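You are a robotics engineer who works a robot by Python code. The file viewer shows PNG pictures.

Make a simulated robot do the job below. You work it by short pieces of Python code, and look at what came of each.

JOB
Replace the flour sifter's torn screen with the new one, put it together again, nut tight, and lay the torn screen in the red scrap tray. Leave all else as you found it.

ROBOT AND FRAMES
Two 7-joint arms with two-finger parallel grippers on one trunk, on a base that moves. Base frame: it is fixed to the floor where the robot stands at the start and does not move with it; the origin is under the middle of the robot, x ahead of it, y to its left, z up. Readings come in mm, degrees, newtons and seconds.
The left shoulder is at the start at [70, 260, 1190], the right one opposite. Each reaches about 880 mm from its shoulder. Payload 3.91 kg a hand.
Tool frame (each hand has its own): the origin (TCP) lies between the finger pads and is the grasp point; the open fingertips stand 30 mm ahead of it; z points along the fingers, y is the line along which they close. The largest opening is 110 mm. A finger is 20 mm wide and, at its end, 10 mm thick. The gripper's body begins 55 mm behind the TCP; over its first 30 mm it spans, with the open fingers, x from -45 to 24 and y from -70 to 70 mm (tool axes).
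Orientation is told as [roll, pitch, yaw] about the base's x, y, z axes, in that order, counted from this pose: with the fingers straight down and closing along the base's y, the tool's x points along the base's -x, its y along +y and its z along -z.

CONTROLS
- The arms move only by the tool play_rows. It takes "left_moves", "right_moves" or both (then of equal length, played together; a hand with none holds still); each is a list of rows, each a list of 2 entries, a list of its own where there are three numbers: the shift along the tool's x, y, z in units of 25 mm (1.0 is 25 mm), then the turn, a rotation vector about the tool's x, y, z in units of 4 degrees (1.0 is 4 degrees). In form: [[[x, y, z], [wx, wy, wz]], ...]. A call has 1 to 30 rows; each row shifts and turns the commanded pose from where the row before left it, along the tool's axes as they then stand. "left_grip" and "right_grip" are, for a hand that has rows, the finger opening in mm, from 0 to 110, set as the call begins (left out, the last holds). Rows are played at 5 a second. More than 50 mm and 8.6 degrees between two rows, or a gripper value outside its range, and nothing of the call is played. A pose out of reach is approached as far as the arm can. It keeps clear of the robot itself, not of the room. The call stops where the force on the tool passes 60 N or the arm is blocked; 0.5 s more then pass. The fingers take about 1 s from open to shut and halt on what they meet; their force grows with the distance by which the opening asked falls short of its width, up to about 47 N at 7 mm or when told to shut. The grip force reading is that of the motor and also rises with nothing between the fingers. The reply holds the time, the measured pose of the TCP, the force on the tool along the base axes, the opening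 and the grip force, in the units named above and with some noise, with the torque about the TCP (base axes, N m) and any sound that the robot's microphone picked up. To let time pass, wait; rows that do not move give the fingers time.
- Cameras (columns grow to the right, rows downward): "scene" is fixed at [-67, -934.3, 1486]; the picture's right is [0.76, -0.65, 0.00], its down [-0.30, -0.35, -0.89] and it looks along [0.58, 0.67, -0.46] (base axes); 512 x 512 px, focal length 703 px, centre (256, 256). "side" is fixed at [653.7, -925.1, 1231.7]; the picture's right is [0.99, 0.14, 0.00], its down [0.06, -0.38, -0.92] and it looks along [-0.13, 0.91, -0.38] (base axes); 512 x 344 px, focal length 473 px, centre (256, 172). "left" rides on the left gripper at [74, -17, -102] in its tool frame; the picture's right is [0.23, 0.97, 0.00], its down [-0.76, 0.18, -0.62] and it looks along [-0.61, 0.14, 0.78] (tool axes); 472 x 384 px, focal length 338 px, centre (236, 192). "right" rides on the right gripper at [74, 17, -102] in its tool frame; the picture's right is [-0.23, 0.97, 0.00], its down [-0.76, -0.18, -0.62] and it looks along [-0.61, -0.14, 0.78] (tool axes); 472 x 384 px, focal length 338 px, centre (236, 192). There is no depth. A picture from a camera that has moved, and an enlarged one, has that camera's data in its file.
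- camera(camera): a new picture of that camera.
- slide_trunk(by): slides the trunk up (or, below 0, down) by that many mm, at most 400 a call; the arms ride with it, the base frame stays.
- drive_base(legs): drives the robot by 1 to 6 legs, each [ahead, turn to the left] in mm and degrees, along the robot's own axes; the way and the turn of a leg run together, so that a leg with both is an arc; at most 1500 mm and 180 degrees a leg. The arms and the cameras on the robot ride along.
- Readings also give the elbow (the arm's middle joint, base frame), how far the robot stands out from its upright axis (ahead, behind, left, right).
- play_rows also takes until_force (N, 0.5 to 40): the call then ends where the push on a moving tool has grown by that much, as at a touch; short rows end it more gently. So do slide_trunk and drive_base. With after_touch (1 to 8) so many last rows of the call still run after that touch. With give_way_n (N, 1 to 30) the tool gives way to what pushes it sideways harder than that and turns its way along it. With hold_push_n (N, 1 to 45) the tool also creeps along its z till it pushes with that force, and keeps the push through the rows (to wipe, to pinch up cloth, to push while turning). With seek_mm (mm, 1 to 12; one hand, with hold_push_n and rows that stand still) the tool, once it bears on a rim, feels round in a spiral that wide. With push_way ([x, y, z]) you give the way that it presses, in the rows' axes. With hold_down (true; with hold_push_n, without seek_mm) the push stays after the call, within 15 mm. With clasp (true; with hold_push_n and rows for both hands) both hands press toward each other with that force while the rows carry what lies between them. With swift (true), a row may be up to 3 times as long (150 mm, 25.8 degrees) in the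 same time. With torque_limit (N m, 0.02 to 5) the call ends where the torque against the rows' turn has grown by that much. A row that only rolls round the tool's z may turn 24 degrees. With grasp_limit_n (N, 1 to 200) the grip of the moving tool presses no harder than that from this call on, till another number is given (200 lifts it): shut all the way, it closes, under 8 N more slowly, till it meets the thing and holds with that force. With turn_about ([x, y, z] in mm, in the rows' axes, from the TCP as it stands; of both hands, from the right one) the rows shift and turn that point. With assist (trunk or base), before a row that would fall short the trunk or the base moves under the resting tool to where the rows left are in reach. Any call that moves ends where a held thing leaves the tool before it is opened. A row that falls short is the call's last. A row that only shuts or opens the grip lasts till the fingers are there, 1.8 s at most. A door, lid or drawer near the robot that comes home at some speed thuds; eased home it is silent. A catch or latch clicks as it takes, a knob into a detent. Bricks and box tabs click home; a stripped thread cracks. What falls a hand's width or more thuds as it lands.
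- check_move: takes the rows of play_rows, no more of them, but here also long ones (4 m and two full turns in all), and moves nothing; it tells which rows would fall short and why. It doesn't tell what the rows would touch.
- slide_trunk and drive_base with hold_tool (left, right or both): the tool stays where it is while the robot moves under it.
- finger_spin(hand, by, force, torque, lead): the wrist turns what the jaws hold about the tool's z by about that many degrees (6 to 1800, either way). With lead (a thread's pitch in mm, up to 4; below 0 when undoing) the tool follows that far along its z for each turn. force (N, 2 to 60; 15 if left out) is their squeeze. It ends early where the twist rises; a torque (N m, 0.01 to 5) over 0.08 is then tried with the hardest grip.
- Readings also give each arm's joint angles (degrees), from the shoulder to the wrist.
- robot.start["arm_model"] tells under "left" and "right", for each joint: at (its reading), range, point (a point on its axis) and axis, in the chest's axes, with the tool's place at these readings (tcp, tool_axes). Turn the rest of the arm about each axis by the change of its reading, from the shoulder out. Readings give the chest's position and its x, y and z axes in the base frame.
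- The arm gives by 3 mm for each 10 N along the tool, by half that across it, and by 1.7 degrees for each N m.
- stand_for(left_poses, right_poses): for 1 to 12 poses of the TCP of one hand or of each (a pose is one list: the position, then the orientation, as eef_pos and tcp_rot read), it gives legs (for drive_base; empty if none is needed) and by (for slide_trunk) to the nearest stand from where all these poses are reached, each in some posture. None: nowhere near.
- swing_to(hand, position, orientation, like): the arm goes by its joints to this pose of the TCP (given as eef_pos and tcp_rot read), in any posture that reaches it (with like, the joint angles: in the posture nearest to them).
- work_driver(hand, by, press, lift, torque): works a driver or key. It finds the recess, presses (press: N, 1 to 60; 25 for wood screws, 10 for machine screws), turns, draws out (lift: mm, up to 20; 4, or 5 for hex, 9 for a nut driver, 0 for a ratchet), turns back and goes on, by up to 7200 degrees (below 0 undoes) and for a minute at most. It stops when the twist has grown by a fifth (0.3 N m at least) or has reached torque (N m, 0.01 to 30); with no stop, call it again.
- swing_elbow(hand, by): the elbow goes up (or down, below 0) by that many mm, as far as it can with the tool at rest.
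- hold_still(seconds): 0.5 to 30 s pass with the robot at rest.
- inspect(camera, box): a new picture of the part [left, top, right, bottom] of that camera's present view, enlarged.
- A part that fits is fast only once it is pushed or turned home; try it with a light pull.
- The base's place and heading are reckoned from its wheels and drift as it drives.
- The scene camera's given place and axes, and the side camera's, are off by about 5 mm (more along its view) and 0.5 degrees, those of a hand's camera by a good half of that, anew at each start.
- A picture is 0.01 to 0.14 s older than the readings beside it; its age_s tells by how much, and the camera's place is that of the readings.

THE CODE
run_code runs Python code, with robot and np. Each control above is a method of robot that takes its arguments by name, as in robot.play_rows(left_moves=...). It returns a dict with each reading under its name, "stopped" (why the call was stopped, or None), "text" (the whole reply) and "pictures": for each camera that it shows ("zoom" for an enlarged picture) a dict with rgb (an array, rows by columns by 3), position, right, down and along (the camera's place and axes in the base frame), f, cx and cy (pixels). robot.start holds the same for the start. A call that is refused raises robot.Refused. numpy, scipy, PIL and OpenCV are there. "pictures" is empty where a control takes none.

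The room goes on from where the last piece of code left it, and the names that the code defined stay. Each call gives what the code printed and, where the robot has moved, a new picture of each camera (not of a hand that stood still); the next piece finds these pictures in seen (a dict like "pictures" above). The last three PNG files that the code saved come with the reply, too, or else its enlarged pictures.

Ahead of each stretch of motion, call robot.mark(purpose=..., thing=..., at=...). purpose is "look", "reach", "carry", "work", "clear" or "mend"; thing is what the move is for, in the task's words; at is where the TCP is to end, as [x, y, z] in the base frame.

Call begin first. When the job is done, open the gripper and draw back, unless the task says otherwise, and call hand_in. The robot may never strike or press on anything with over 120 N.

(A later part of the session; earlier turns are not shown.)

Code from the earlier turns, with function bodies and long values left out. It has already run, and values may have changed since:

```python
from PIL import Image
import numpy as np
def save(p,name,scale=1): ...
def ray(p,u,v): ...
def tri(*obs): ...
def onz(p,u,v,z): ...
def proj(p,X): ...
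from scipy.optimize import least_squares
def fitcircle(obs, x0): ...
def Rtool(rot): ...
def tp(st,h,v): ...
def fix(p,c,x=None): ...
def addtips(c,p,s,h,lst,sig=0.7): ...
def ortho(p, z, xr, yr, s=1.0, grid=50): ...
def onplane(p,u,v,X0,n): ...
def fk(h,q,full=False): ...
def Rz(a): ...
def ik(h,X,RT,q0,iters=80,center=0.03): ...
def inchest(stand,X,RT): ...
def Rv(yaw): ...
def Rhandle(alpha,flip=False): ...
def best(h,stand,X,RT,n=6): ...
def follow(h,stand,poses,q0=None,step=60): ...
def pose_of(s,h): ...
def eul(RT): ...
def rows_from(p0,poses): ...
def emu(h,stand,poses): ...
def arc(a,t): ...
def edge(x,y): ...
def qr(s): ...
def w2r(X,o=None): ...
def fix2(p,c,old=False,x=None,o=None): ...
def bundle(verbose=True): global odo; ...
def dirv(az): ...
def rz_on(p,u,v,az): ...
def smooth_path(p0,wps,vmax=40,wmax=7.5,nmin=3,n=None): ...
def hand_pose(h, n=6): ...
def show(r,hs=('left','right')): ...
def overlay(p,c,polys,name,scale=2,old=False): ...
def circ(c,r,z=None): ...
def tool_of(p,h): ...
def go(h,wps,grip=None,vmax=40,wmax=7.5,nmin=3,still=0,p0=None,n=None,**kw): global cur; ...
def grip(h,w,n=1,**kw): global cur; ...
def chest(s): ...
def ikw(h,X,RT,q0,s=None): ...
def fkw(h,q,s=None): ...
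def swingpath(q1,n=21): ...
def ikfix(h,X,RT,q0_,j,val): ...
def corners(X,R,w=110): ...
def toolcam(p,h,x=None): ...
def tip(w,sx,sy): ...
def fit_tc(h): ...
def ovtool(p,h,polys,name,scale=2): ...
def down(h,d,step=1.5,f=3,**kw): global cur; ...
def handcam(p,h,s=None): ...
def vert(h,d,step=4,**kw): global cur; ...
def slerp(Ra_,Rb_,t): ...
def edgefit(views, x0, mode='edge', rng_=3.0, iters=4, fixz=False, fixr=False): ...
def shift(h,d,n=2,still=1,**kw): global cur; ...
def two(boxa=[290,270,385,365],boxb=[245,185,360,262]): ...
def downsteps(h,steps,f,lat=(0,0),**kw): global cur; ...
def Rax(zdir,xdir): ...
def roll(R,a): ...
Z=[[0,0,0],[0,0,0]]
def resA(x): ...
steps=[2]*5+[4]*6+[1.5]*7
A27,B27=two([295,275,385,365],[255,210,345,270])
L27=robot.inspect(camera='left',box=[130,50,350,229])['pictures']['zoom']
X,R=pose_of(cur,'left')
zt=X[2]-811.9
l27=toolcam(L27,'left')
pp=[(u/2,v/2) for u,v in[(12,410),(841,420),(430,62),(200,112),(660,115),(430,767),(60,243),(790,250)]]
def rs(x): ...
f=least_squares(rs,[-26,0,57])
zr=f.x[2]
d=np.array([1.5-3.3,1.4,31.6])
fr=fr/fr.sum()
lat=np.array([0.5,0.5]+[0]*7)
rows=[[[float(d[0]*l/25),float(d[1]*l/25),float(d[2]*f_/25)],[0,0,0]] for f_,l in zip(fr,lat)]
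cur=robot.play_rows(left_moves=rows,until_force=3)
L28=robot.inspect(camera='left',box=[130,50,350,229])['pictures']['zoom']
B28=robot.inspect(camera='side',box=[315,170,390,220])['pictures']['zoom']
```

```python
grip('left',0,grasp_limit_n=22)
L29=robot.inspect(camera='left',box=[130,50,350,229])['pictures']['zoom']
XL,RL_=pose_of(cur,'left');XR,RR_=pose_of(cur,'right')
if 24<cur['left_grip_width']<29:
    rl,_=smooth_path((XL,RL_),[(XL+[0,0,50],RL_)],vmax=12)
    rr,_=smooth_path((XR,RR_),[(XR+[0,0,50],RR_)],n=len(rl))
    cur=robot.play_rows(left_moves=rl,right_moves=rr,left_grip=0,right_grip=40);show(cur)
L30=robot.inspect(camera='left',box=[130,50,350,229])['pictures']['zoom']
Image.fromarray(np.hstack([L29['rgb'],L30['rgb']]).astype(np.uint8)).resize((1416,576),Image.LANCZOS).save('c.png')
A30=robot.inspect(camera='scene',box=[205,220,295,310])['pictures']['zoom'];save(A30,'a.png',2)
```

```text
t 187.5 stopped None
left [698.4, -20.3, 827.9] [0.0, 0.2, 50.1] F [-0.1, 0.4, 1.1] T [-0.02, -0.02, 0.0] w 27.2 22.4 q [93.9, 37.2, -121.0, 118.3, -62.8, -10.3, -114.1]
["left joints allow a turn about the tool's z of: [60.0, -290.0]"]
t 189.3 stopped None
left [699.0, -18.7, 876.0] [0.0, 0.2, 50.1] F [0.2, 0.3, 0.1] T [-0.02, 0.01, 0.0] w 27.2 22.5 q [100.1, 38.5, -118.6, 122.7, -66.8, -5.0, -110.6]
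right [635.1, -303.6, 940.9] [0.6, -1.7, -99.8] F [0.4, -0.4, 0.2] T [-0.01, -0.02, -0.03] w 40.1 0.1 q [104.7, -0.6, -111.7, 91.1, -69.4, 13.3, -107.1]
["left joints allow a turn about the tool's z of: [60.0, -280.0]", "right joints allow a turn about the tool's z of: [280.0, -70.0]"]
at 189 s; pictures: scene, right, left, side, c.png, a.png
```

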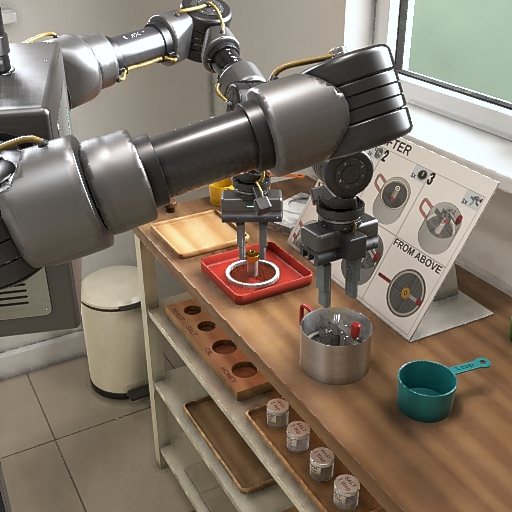

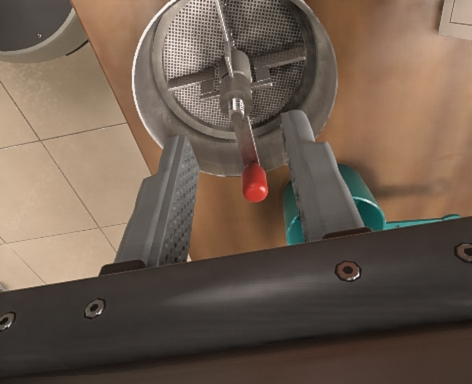

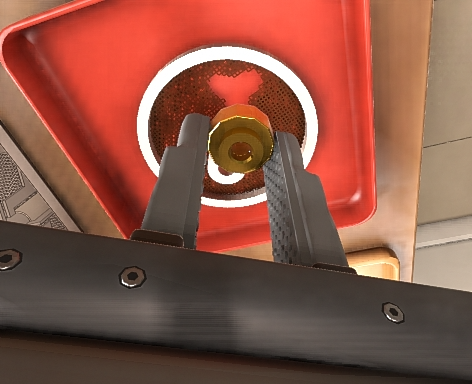

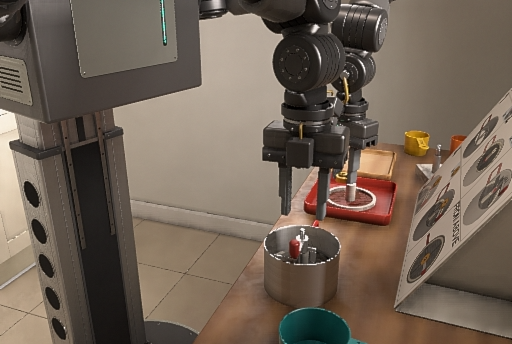

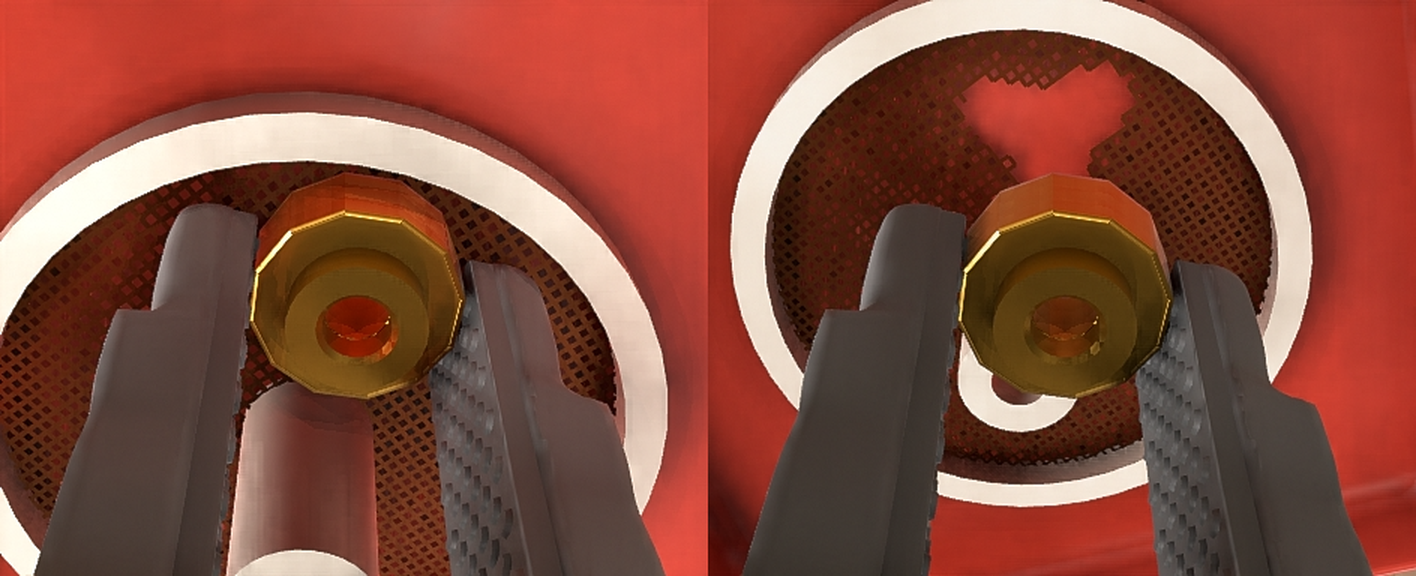

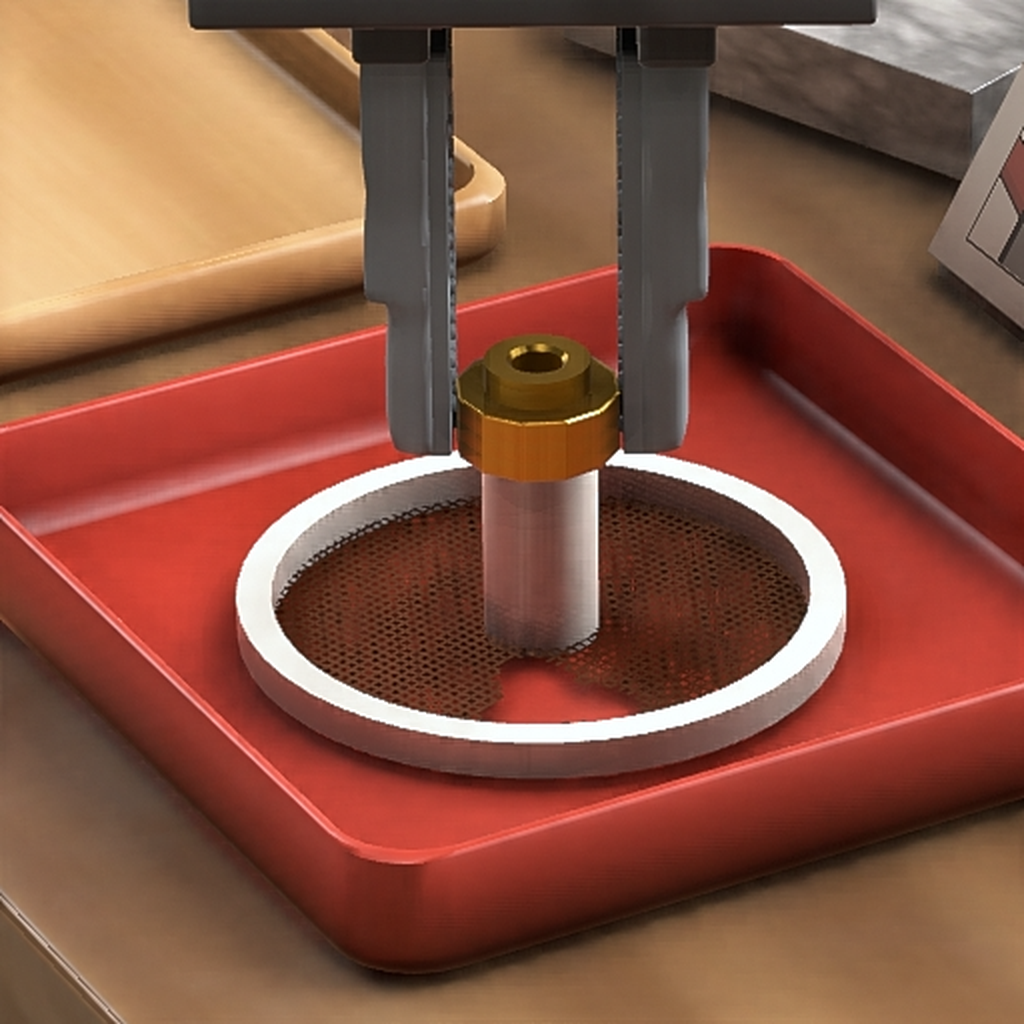

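```python
XL,RL_=pose_of(cur,'left');XR,RR_=pose_of(cur,'right')
H=np.array([690.,-40,990]);a=-dirv(70)
RLh=Rax(a,[0,0,1]);RRh=roll(Rax(-a,[0,0,1]),90)
XLh=H-RLh@[3.3,0,32];XRh=H-RRh@[0,0,17.5];XRp=XRh+42*a
rr,pr=smooth_path((XR,RR_),[(XRp,RRh)],vmax=30,wmax=7)
rl,pl=smooth_path((XL,RL_),[(XLh,RLh)],n=len(rr))
print(len(rl),len(rr),XLh,XRp)
print(robot.check_move(left_moves=rl,right_moves=rr)['text'])
print(robot.check_move(left_moves=rl+[Z]*3,right_moves=rr+[[[0,0,14/25],[0,0,0]]]*3)['text'])
for (X,R),(X2,R2) in list(zip(pr,pl))[::2]:
    c=corners(X,R,40);i=c[:,2].argmin();c2=corners(X2,R2,28)
    print(X,'low',c[i],'wrist',X-190*R[:,2],'gap',np.linalg.norm(c[:,None]-c2[None],axis=2).min().round(),'Llow',c2[:,2].min().round())
```

```text
21 21 [700.94  -9.93 986.7 ] [669.65 -95.91 990.  ]
every row is in reach
every row is in reach
[ 635.47 -301.37  941.43] low [ 666.67 -297.5   911.23] wrist [ 636.29 -298.61 1131.41] gap 151.0 Llow 847.0
[ 638.44 -283.5   945.65] low [ 661.82 -298.04  911.85] wrist [ 652.13 -306.68 1133.74] gap 159.0 Llow 855.0
[ 642.16 -261.17  950.93] low [ 660.28 -272.79  913.03] wrist [ 667.12 -317.74 1130.59] gap 174.0 Llow 866.0
[ 645.87 -238.84  956.21] low [ 658.94 -246.19  915.28] wrist [ 676.2  -328.09 1121.18] gap 181.0 Llow 878.0
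[ 649.59 -216.5   961.49] low [ 658.07 -218.48  918.78] wrist [ 679.07 -335.87 1106.34] gap 156.0 Llow 891.0
[ 653.3  -194.17  966.77] low [ 657.95 -189.98  923.63] wrist [ 675.77 -339.39 1087.22] gap 130.0 Llow 905.0
[ 657.02 -171.84  972.05] low [ 647.83 -260.65  927.57] wrist [ 666.69 -337.16 1065.2 ] gap 107.0 Llow 920.0
[ 660.73 -149.51  977.33] low [ 634.64 -227.33  920.65] wrist [ 652.58 -328.03 1041.84] gap 85.0 Llow 935.0
[ 664.45 -127.18  982.61] low [ 622.39 -189.89  917.42] wrist [ 634.43 -311.27 1018.77] gap 66.0 Llow 937.0
[ 668.16 -104.84  987.89] low [ 612.   -149.17  918.38] wrist [ 613.51 -286.55  997.59] gap 45.0 Llow 940.0
[669.65 -95.91 990.  ] low [ 608.55 -132.2   920.  ] wrist [ 604.67 -274.45  990.  ] gap 38.0 Llow 942.0
at 189 s; pictures: scene, side
```

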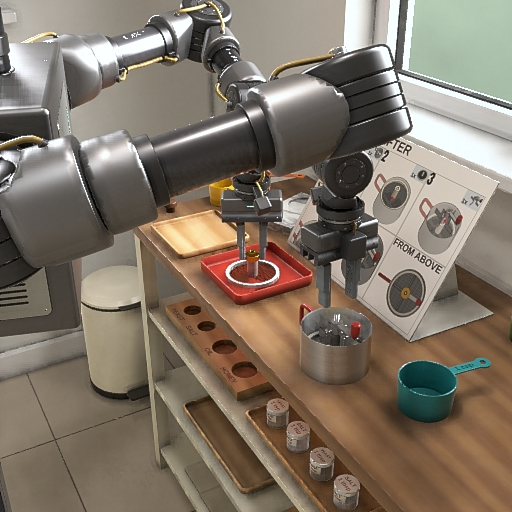

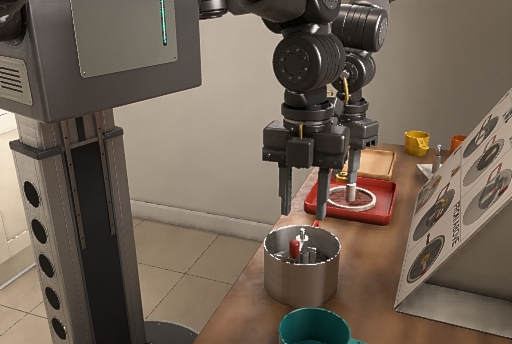

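```python
robot.mark(purpose='mend',thing='nut',at=list(map(float,XRh)))
cur=robot.play_rows(left_moves=rl+[Z],right_moves=rr+[Z],left_grip=0);show(cur);print(cur['right_elbow'],cur['left_elbow'])
S31=cur
C31=robot.inspect(camera='right',box=[140,40,340,203])['pictures']['zoom']
ovtool(C31,'right',[circ([0,0,59.5],13.8),[[0,0,59.5]]],'c.png')
L31=robot.inspect(camera='left',box=[120,30,360,225])['pictures']['zoom']
X,R=pose_of(cur,'right');X2,R2=pose_of(cur,'left')
ovtool(L31,'left',[circ([3.3,0,20.7],14)]+[[R2.T@(X+R@tip(40,a_,b_)-X2)] for a_ in(-1,1) for b_ in(-1,1)],'l.png')
print('nut top in right tool by readings',R.T@(X2+R2@[3.3,0,32]-X),R.T@R2)
```

```text
t 194.1 stopped None
left [700.1, -8.3, 987.5] [-125.8, 89.6, -55.7] F [0.4, -0.7, -0.1] T [-0.01, 0.01, 0.02] w 27.2 22.2 q [69.8, 75.4, -108.0, 112.1, 14.1, 46.5, -116.7]
right [667.6, -97.4, 988.4] [-90.0, 0.1, 160.1] F [0.3, -0.6, 0.1] T [0.0, -0.01, 0.0] w 40.1 0.1 q [47.1, 7.8, -61.8, 93.4, -33.7, 10.8, -42.2]
["left joints allow a turn about the tool's z of: [50.0, -290.0]", "right joints allow a turn about the tool's z of: [230.0, -170.0]"]
[377.4, -470.0, 950.6] [646.5, 410.0, 1144.6]
nut top in right tool by readings [ 0.22 -2.53 62.86] [[-0. -1. -0.]
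 [-1.  0. -0.]
 [ 0. -0. -1.]]
at 194 s; pictures: scene, right, left, side, c.png, l.png
```

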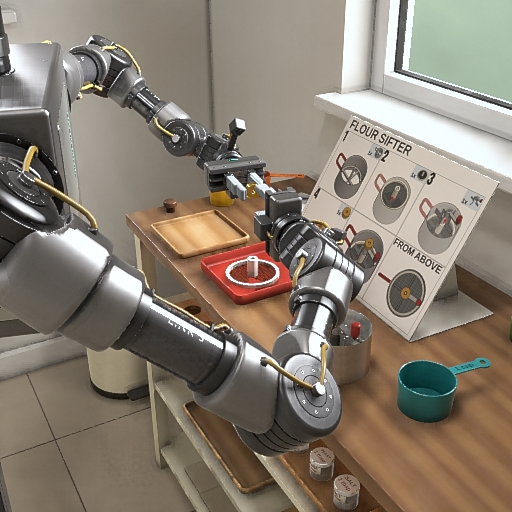

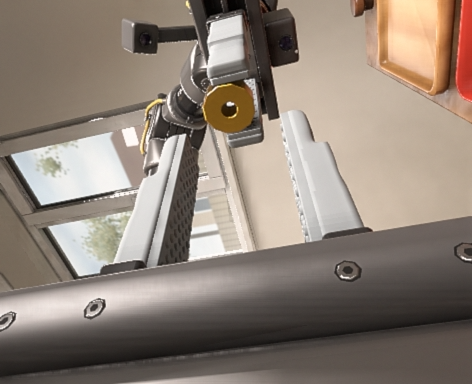

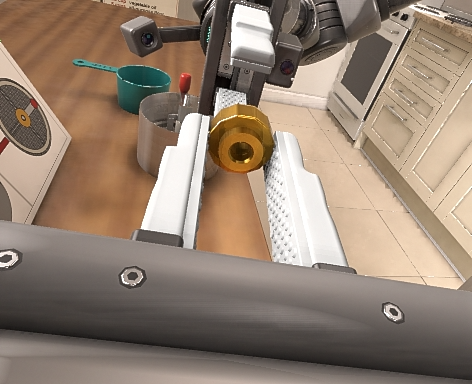

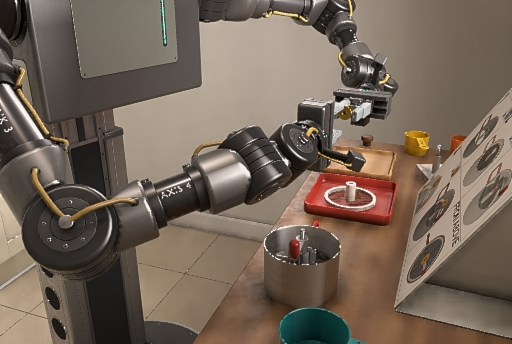

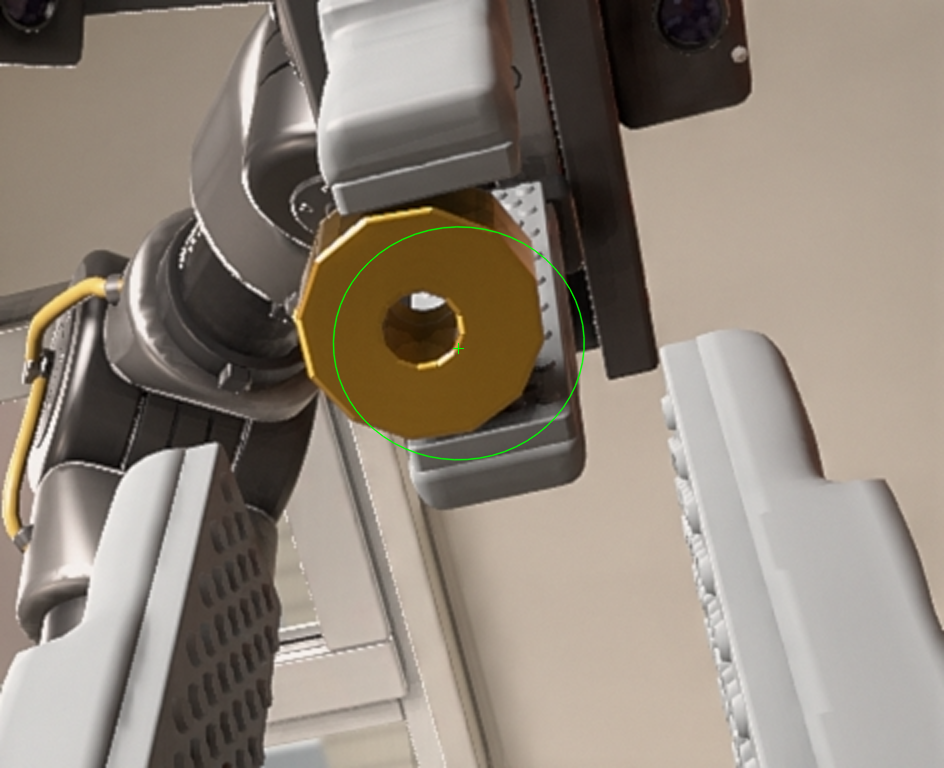

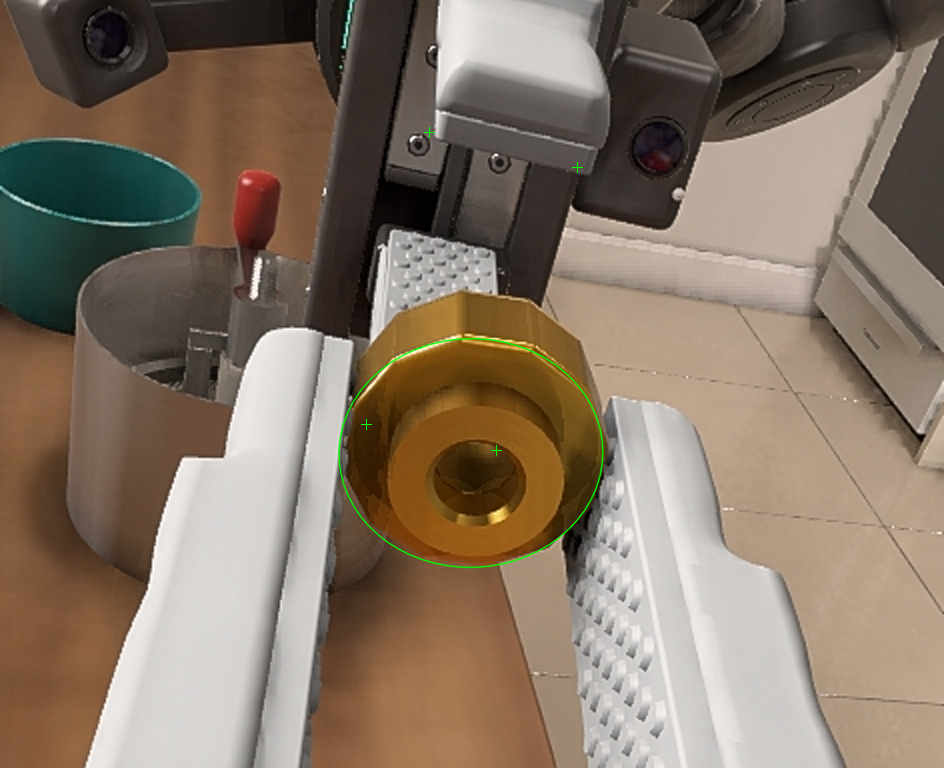

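```python
c31,l31=toolcam(C31,'right'),toolcam(L31,'left');Rrl=R.T@R2
def relres(n):
    # n: nut top face centre in right tool frame
    t=n-Rrl@[3.3,0,32]
    out=list(proj(c31,n)*2-[423,329])
    mid=Rrl.T@(np.array([0,-20.9,29.5])-t)
    out+=list(proj(l31,mid)*2-[513.5,155.5])
    return out
s2=least_squares(relres,[0,-3,62]);print(s2.x,s2.fun)
nR=s2.x
```

```text
[ 1.52 -3.48 63.56] [ 2.33 -1.61 -1.65  2.55]
at 194 s; pictures: none, as the robot has not moved
```

```python
d=nR-[0,0,17]
fr=np.array([5,5,5,5,5,5,5,5,4,2.6]);fr/=fr.sum();lat=[1/3]*3+[0]*7
rows=[[[float(d[0]*l/25),float(d[1]*l/25),float(d[2]*f_/25)],[0,0,0]] for f_,l in zip(fr,lat)]+[Z]
print(robot.check_move(right_moves=rows)['text'])
cur=robot.play_rows(right_moves=rows,until_force=3);show(cur)
C32=robot.inspect(camera='right',box=[160,70,320,200])['pictures']['zoom']
ovtool(C32,'right',[circ([0,0,17],13.8),[[0,0,17]]],'c.png')
L32=robot.inspect(camera='left',box=[120,30,360,225])['pictures']['zoom'];save(L32,'l.png',2)
```

```text
every row is in reach
t 196.6 stopped None
left [700.1, -8.2, 987.5] [-119.6, 89.8, -49.4] F [0.2, -0.4, -0.5] T [0.01, 0.01, 0.03] w 27.2 21.8 q [69.9, 75.4, -108.0, 112.1, 14.0, 46.5, -116.8]
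right [685.6, -52.5, 991.6] [-89.8, 0.0, 160.1] F [-1.4, -0.1, -0.5] T [-0.02, 0.0, -0.02] w 40.1 0.2 q [48.2, 1.3, -63.4, 88.0, -32.4, 9.1, -43.5]
["right joints allow a turn about the tool's z of: [170.0, -170.0]"]
at 197 s; pictures: scene, right, left, side, c.png, l.png
```

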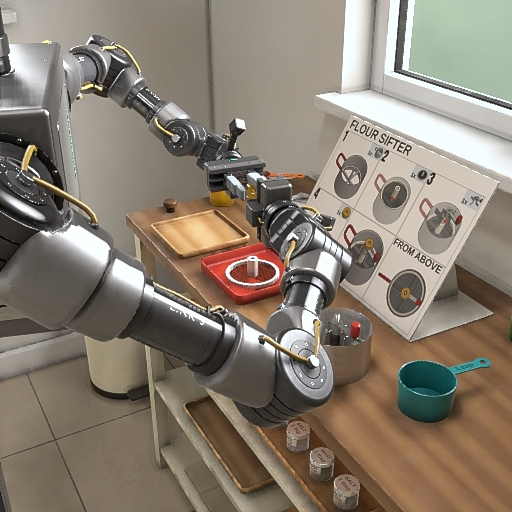

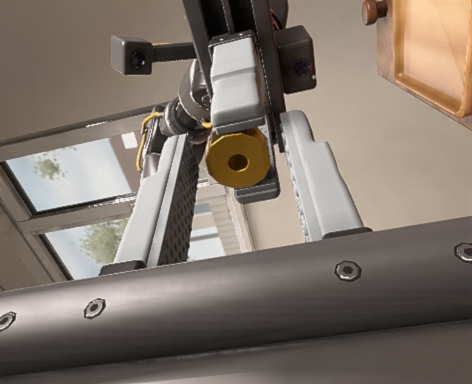

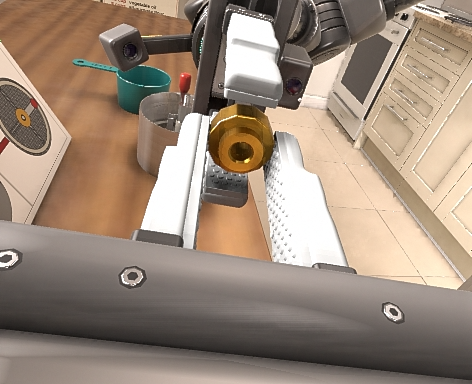

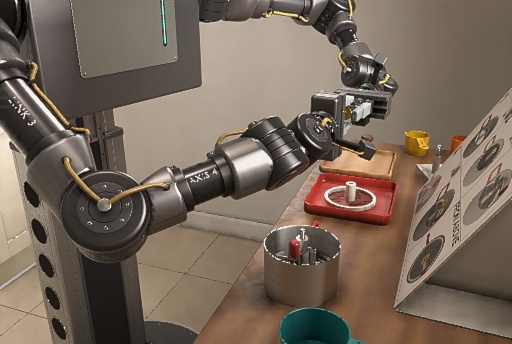

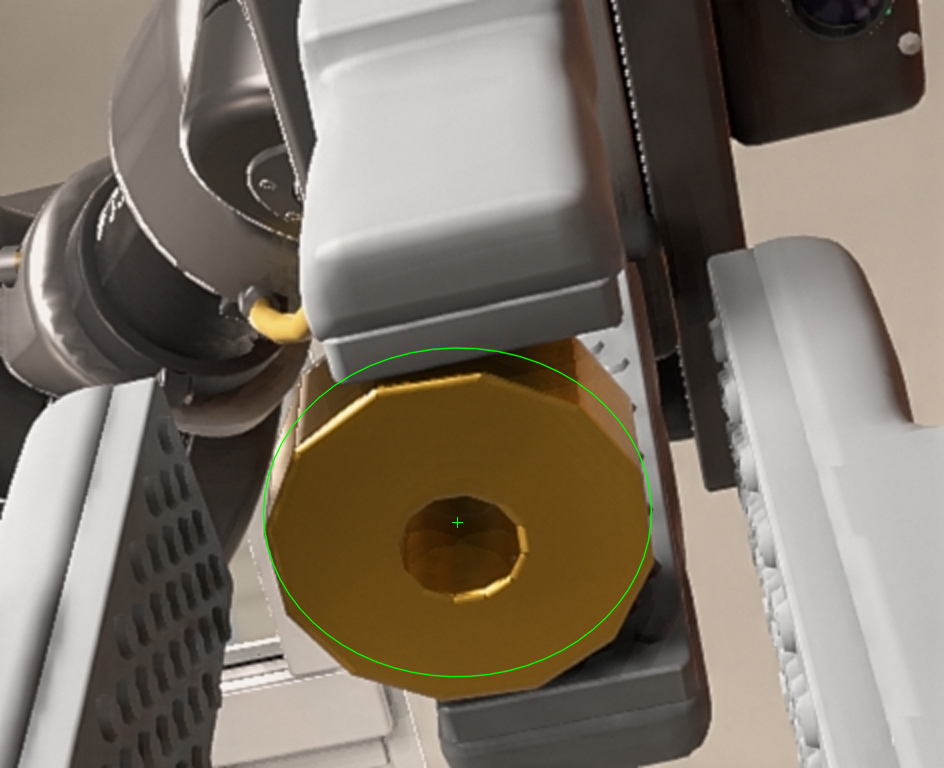

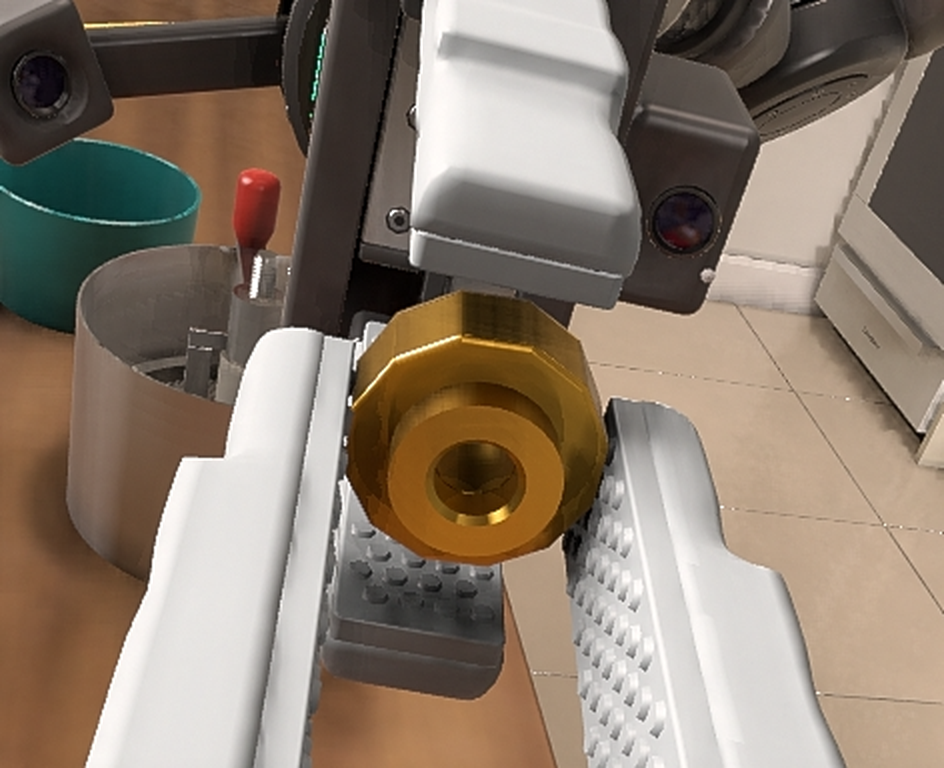

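```python
X,R=pose_of(cur,'right');X2,R2=pose_of(cur,'left');Rrl=R.T@R2
c32,l32=toolcam(C32,'right'),toolcam(L32,'left')
def relres(n):
    t=n-Rrl@[3.3,0,32]
    out=list(proj(c32,n)*2-[464,548])
    out+=list(proj(l32,Rrl.T@(np.array([0,-20.9,29.5])-t))*2-[(411+615)/2,(264+308)/2])
    out+=list(proj(l32,Rrl.T@(np.array([0,20.9,29.5])-t))*2-[(333+502)/2,(614+647)/2])
    return out
s2=least_squares(relres,[0,0,17]);print(s2.x,s2.fun,np.degrees(np.arccos(-Rrl[2,2])))
```

```text
[-0.99  0.22 14.88] [-0.12  1.37 -0.71  2.34  2.7  -3.73] 0.14217521866850458
at 197 s; pictures: none, as the robot has not moved
```

```python
cur=robot.play_rows(right_moves=[[[-0.9/25,0,-2.5/25],[0,0,0]],Z]);show(cur,['right'])
grip('right',0,grasp_limit_n=22)
show(cur)
C33=robot.inspect(camera='right',box=[160,70,320,200])['pictures']['zoom']
ovtool(C33,'right',[circ([0,0,17.4],13.8),[[0,0,17.4]]],'c.png')
L33=robot.inspect(camera='left',box=[120,30,360,225])['pictures']['zoom'];save(L33,'l.png',2)
```

```text
t 197.1 stopped None
right [683.5, -55.5, 991.2] [-89.8, 0.0, 160.1] F [0.7, -0.7, 0.1] T [-0.01, 0.0, 0.01] w 40.1 0.1 q [48.0, 1.7, -63.4, 88.4, -32.4, 9.0, -43.4]
["right joints allow a turn about the tool's z of: [170.0, -170.0]"]
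t 198.4 stopped None
right [684.1, -54.2, 991.5] [-89.8, -0.1, 160.1] F [0.2, -1.0, 0.4] T [0.02, -0.01, 0.01] w 26.8 22.6 q [48.0, 1.7, -63.4, 88.5, -32.4, 8.9, -43.3]
["right joints allow a turn about the tool's z of: [170.0, -170.0]"]
t 198.4 stopped None
left [700.0, -8.5, 987.3] [-111.8, 89.9, -41.6] F [1.8, -0.3, -1.6] T [-0.02, 0.0, 0.01] w 27.1 22.0 q [69.9, 75.4, -108.0, 112.1, 14.0, 46.4, -116.8]
right [684.1, -54.2, 991.5] [-89.8, -0.1, 160.1] F [0.2, -1.0, 0.4] T [0.02, -0.01, 0.01] w 26.8 22.6 q [48.0, 1.7, -63.4, 88.5, -32.4, 8.9, -43.3]
["right joints allow a turn about the tool's z of: [170.0, -170.0]"]
at 198 s; pictures: scene, right, left, side, c.png, l.png
```

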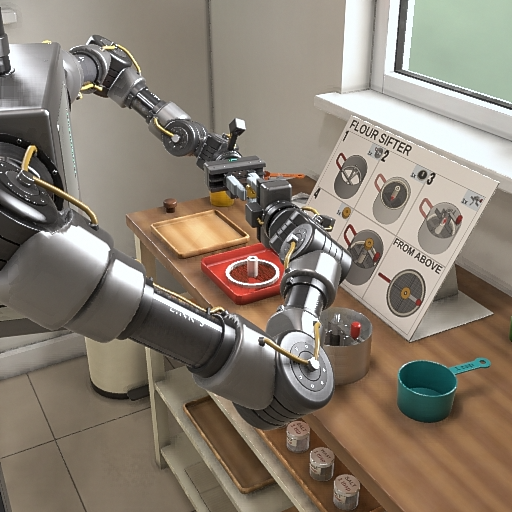

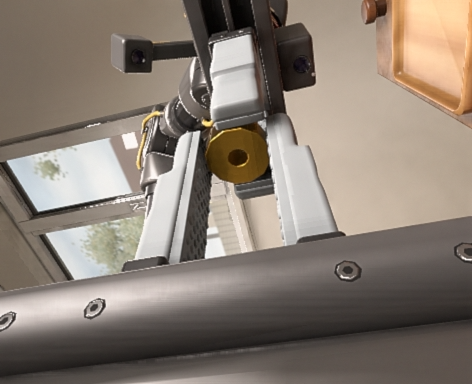

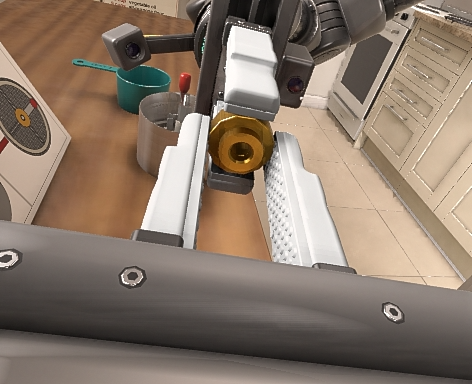

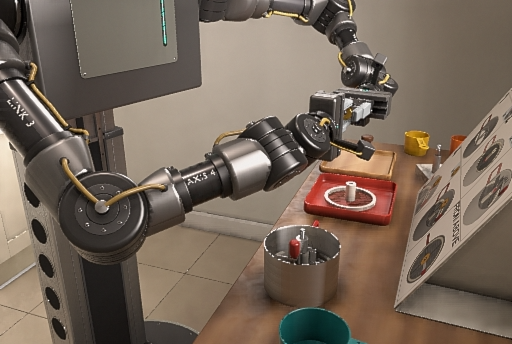

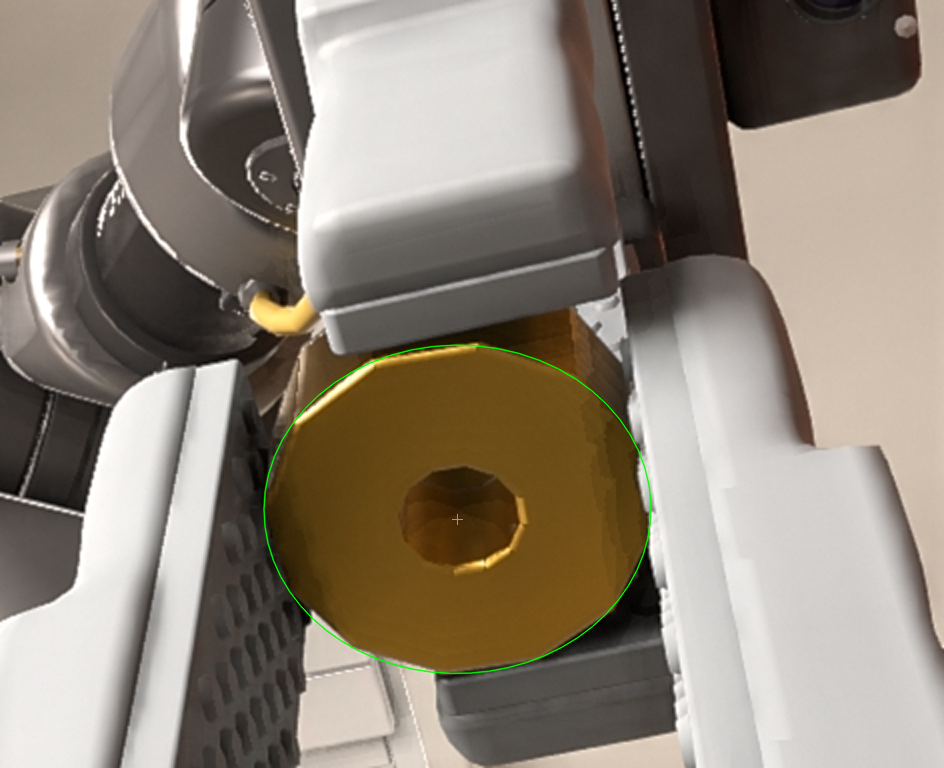

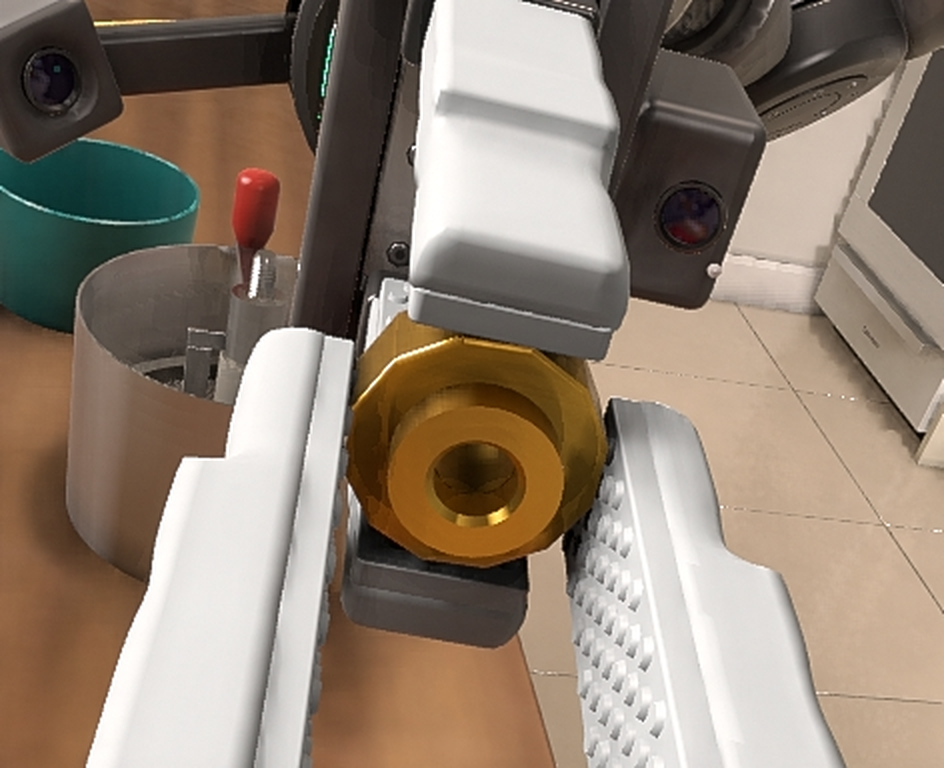

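```python
grip('left',38)
XL,RL_=pose_of(cur,'left');XR,RR_=pose_of(cur,'right')
Rp=Rv(-112);XP=np.array([633.4,-304.6,935])
rr,pr=smooth_path((XR,RR_),[(XR+32*a,RR_),(XP+[6,22,22],slerp(RR_,Rp,0.88)),(XP,Rp)],vmax=28,wmax=7.3)
Xh2=np.array([651.5,-212.3,853]);Rh2=Rhandle(25)
rl,pl=smooth_path((XL,RL_),[(Xh2-60*Rh2[:,2]+[0,0,6],Rh2),(Xh2,Rh2)],vmax=24)
nd=len(rr)+3-len(rl);nd=max(nd,9)
rl=[Z]*nd+rl+[Z];pl=[(XL,RL_)]*nd+pl+[pl[-1]];k=len(rl)-len(rr);rr=rr+[Z]*k;pr=pr+[pr[-1]]*k
print(len(rl),len(rr),nd,robot.check_move(left_moves=rl,right_moves=rr)['text'])
for (X,R),(X2,R2) in list(zip(pr,pl))[::2]:
    c=corners(X,R,28);i=c[:,2].argmin();c2=corners(X2,R2,38)
    print(X,'low',c[i],'L',X2,'gap',np.linalg.norm(c[:,None]-c2[None],axis=2).min().round(),'Llow',c2[c2[:,2].argmin()])
C34=robot.inspect(camera='right',box=[160,70,320,200])['pictures']['zoom']
ovtool(C34,'right',[circ([0,0,17.4],13.8),[[0,0,17.4]]],'c.png')
```

```text
t 199.0 stopped None
left [700.5, -8.1, 987.2] [-115.9, 89.7, -45.7] F [-0.7, -0.4, 0.5] T [-0.01, 0.05, -0.01] w 38.2 0.0 q [69.9, 75.4, -108.0, 112.0, 14.0, 46.5, -116.7]
["left joints allow a turn about the tool's z of: [50.0, -290.0]"]
27 27 13 every row is in reach
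[682.41 -58.79 991.  ] low [ 686.02 -118.98  921.25] L [700.5  -8.1 987.2] gap 22.0 Llow [653.43  67.19 941.75]
[671.57 -91.59 990.98] low [ 675.33 -151.9   921.34] L [700.5  -8.1 987.2] gap 35.0 Llow [653.43  67.19 941.75]
[ 665.12 -122.43  990.28] low [ 607.09 -165.2   921.33] L [700.5  -8.1 987.2] gap 62.0 Llow [653.43  67.19 941.75]
[ 660.13 -149.89  988.62] low [ 609.59 -204.75  922.39] L [700.5  -8.1 987.2] gap 86.0 Llow [653.43  67.19 941.75]
[ 656.26 -174.57  986.01] low [ 617.65 -244.68  926.47] L [700.5  -8.1 987.2] gap 107.0 Llow [653.43  67.19 941.75]
[ 653.11 -197.09  982.45] low [ 630.34 -281.84  935.04] L [700.5  -8.1 987.2] gap 128.0 Llow [653.43  67.19 941.75]
[ 650.34 -218.04  977.96] low [ 650.54 -210.85  938.92] L [700.5  -8.1 987.2] gap 150.0 Llow [653.43  67.19 941.75]
[ 647.56 -238.04  972.53] low [ 651.04 -239.01  933.  ] L [696.05 -22.79 976.19] gap 160.0 Llow [780.72  10.43 935.23]
[ 644.41 -257.69  966.19] low [ 652.21 -265.83  928.12] L [685.51 -60.09 949.36] gap 143.0 Llow [769.48 -16.29 918.04]
[ 640.51 -277.61  958.92] low [ 652.91 -291.12  923.71] L [675.74 -98.15 923.44] gap 129.0 Llow [758.54 -47.59 900.24]
[ 635.55 -297.2   943.93] low [ 652.29 -314.34  912.28] L [ 666.65 -136.81  898.29] gap 117.0 Llow [ 690.62 -165.16  876.78]
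[ 633.4 -304.6  935. ] low [ 607.4  -304.88  905.  ] L [ 658.24 -176.06  873.91] gap 92.0 Llow [ 682.38 -204.09  852.16]
[ 633.4 -304.6  935. ] low [ 607.4  -304.88  905.  ] L [ 652.22 -208.25  855.29] gap 75.0 Llow [ 676.36 -236.28  833.55]
[ 633.4 -304.6  935. ] low [ 607.4  -304.88  905.  ] L [ 651.5 -212.3  853. ] gap 74.0 Llow [ 675.63 -240.33  831.26]
at 199 s; pictures: scene, left, side, c.png
```

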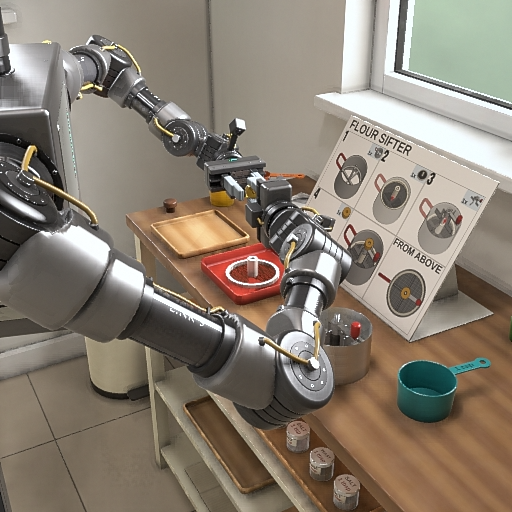

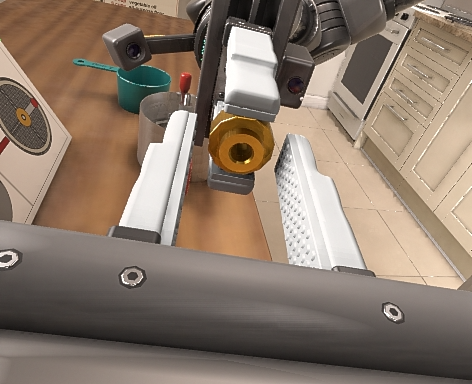

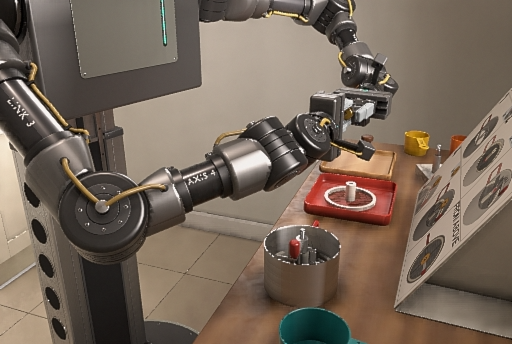

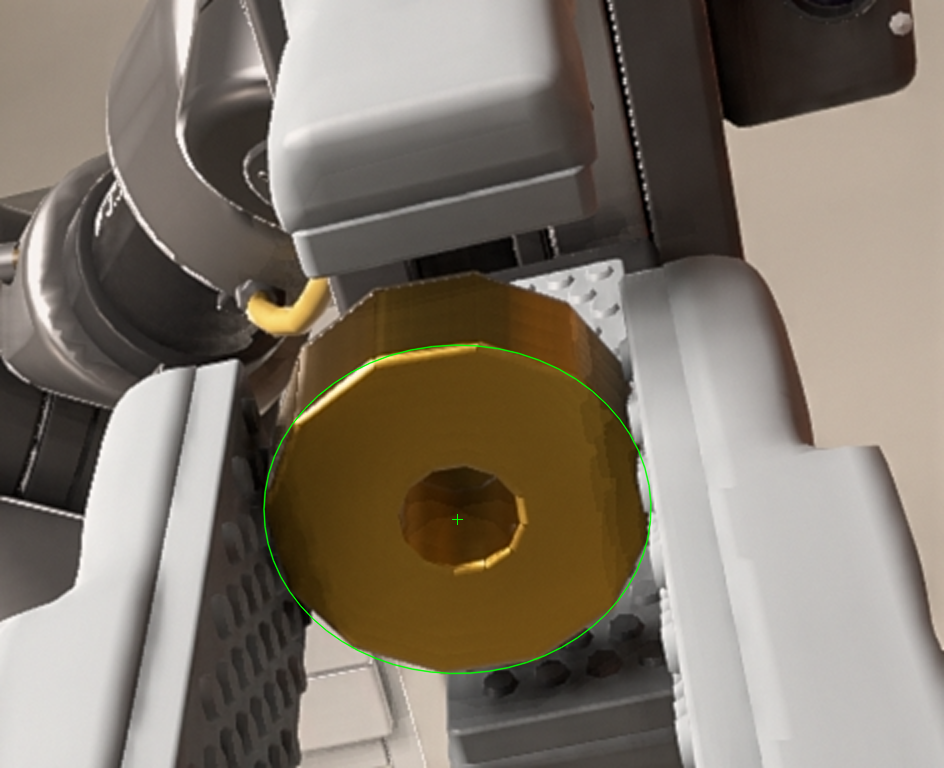

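```python
rl,pl=smooth_path((XL,RL_),[(Xh2-65*Rh2[:,2]+[0,0,6],Rh2),(Xh2-16*Rh2[:,2],Rh2)],vmax=24)
rr,pr=smooth_path((XR,RR_),[(XR+32*a,RR_),(XP+[6,22,22],slerp(RR_,Rp,0.88)),(XP,Rp)],vmax=28,wmax=7.3)
rl=[Z]*13+rl+[Z];rr=rr+[Z]*(len(rl)-len(rr));print(len(rl),len(rr))
robot.mark(purpose='carry',thing='nut',at=[633.4,-304.6,911])
cur=robot.play_rows(left_moves=rl,right_moves=rr,right_grip=0);show(cur)
S35=cur
A35,B35=two([295,275,385,365],[255,200,345,260]);save(A35,'a.png',2);save(B35,'b.png',2)
L35=robot.inspect(camera='left',box=[120,0,360,195])['pictures']['zoom']
ovtool(L35,'left',[[[x_,0,z_] for x_,z_ in[(30,50),(-30,20)]],[[x_,0,z_] for x_,z_ in[(20,20),(-20,60)]],[[x_,0,z_] for x_,z_ in[(0,0),(40,140)]]],'l.png')
```

```text
26 26
t 204.4 stopped None
left [654.0, -200.5, 858.4] [0.2, 65.0, 78.9] F [0.1, 0.0, 0.5] T [-0.01, 0.01, 0.0] w 38.2 0.0 q [68.2, 45.9, -108.1, 112.7, -0.2, -2.5, -118.2]
right [632.5, -305.5, 935.8] [0.2, 0.2, -111.9] F [-0.4, 0.2, 0.1] T [0.01, 0.01, 0.02] w 26.8 22.1 q [103.5, 1.0, -109.5, 91.0, -70.3, 13.0, -96.1]
["left joints allow a turn about the tool's z of: [60.0, -300.0]", "right joints allow a turn about the tool's z of: [270.0, -80.0]"]
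at 204 s; pictures: scene, right, left, side, a.png, b.png, l.png
```

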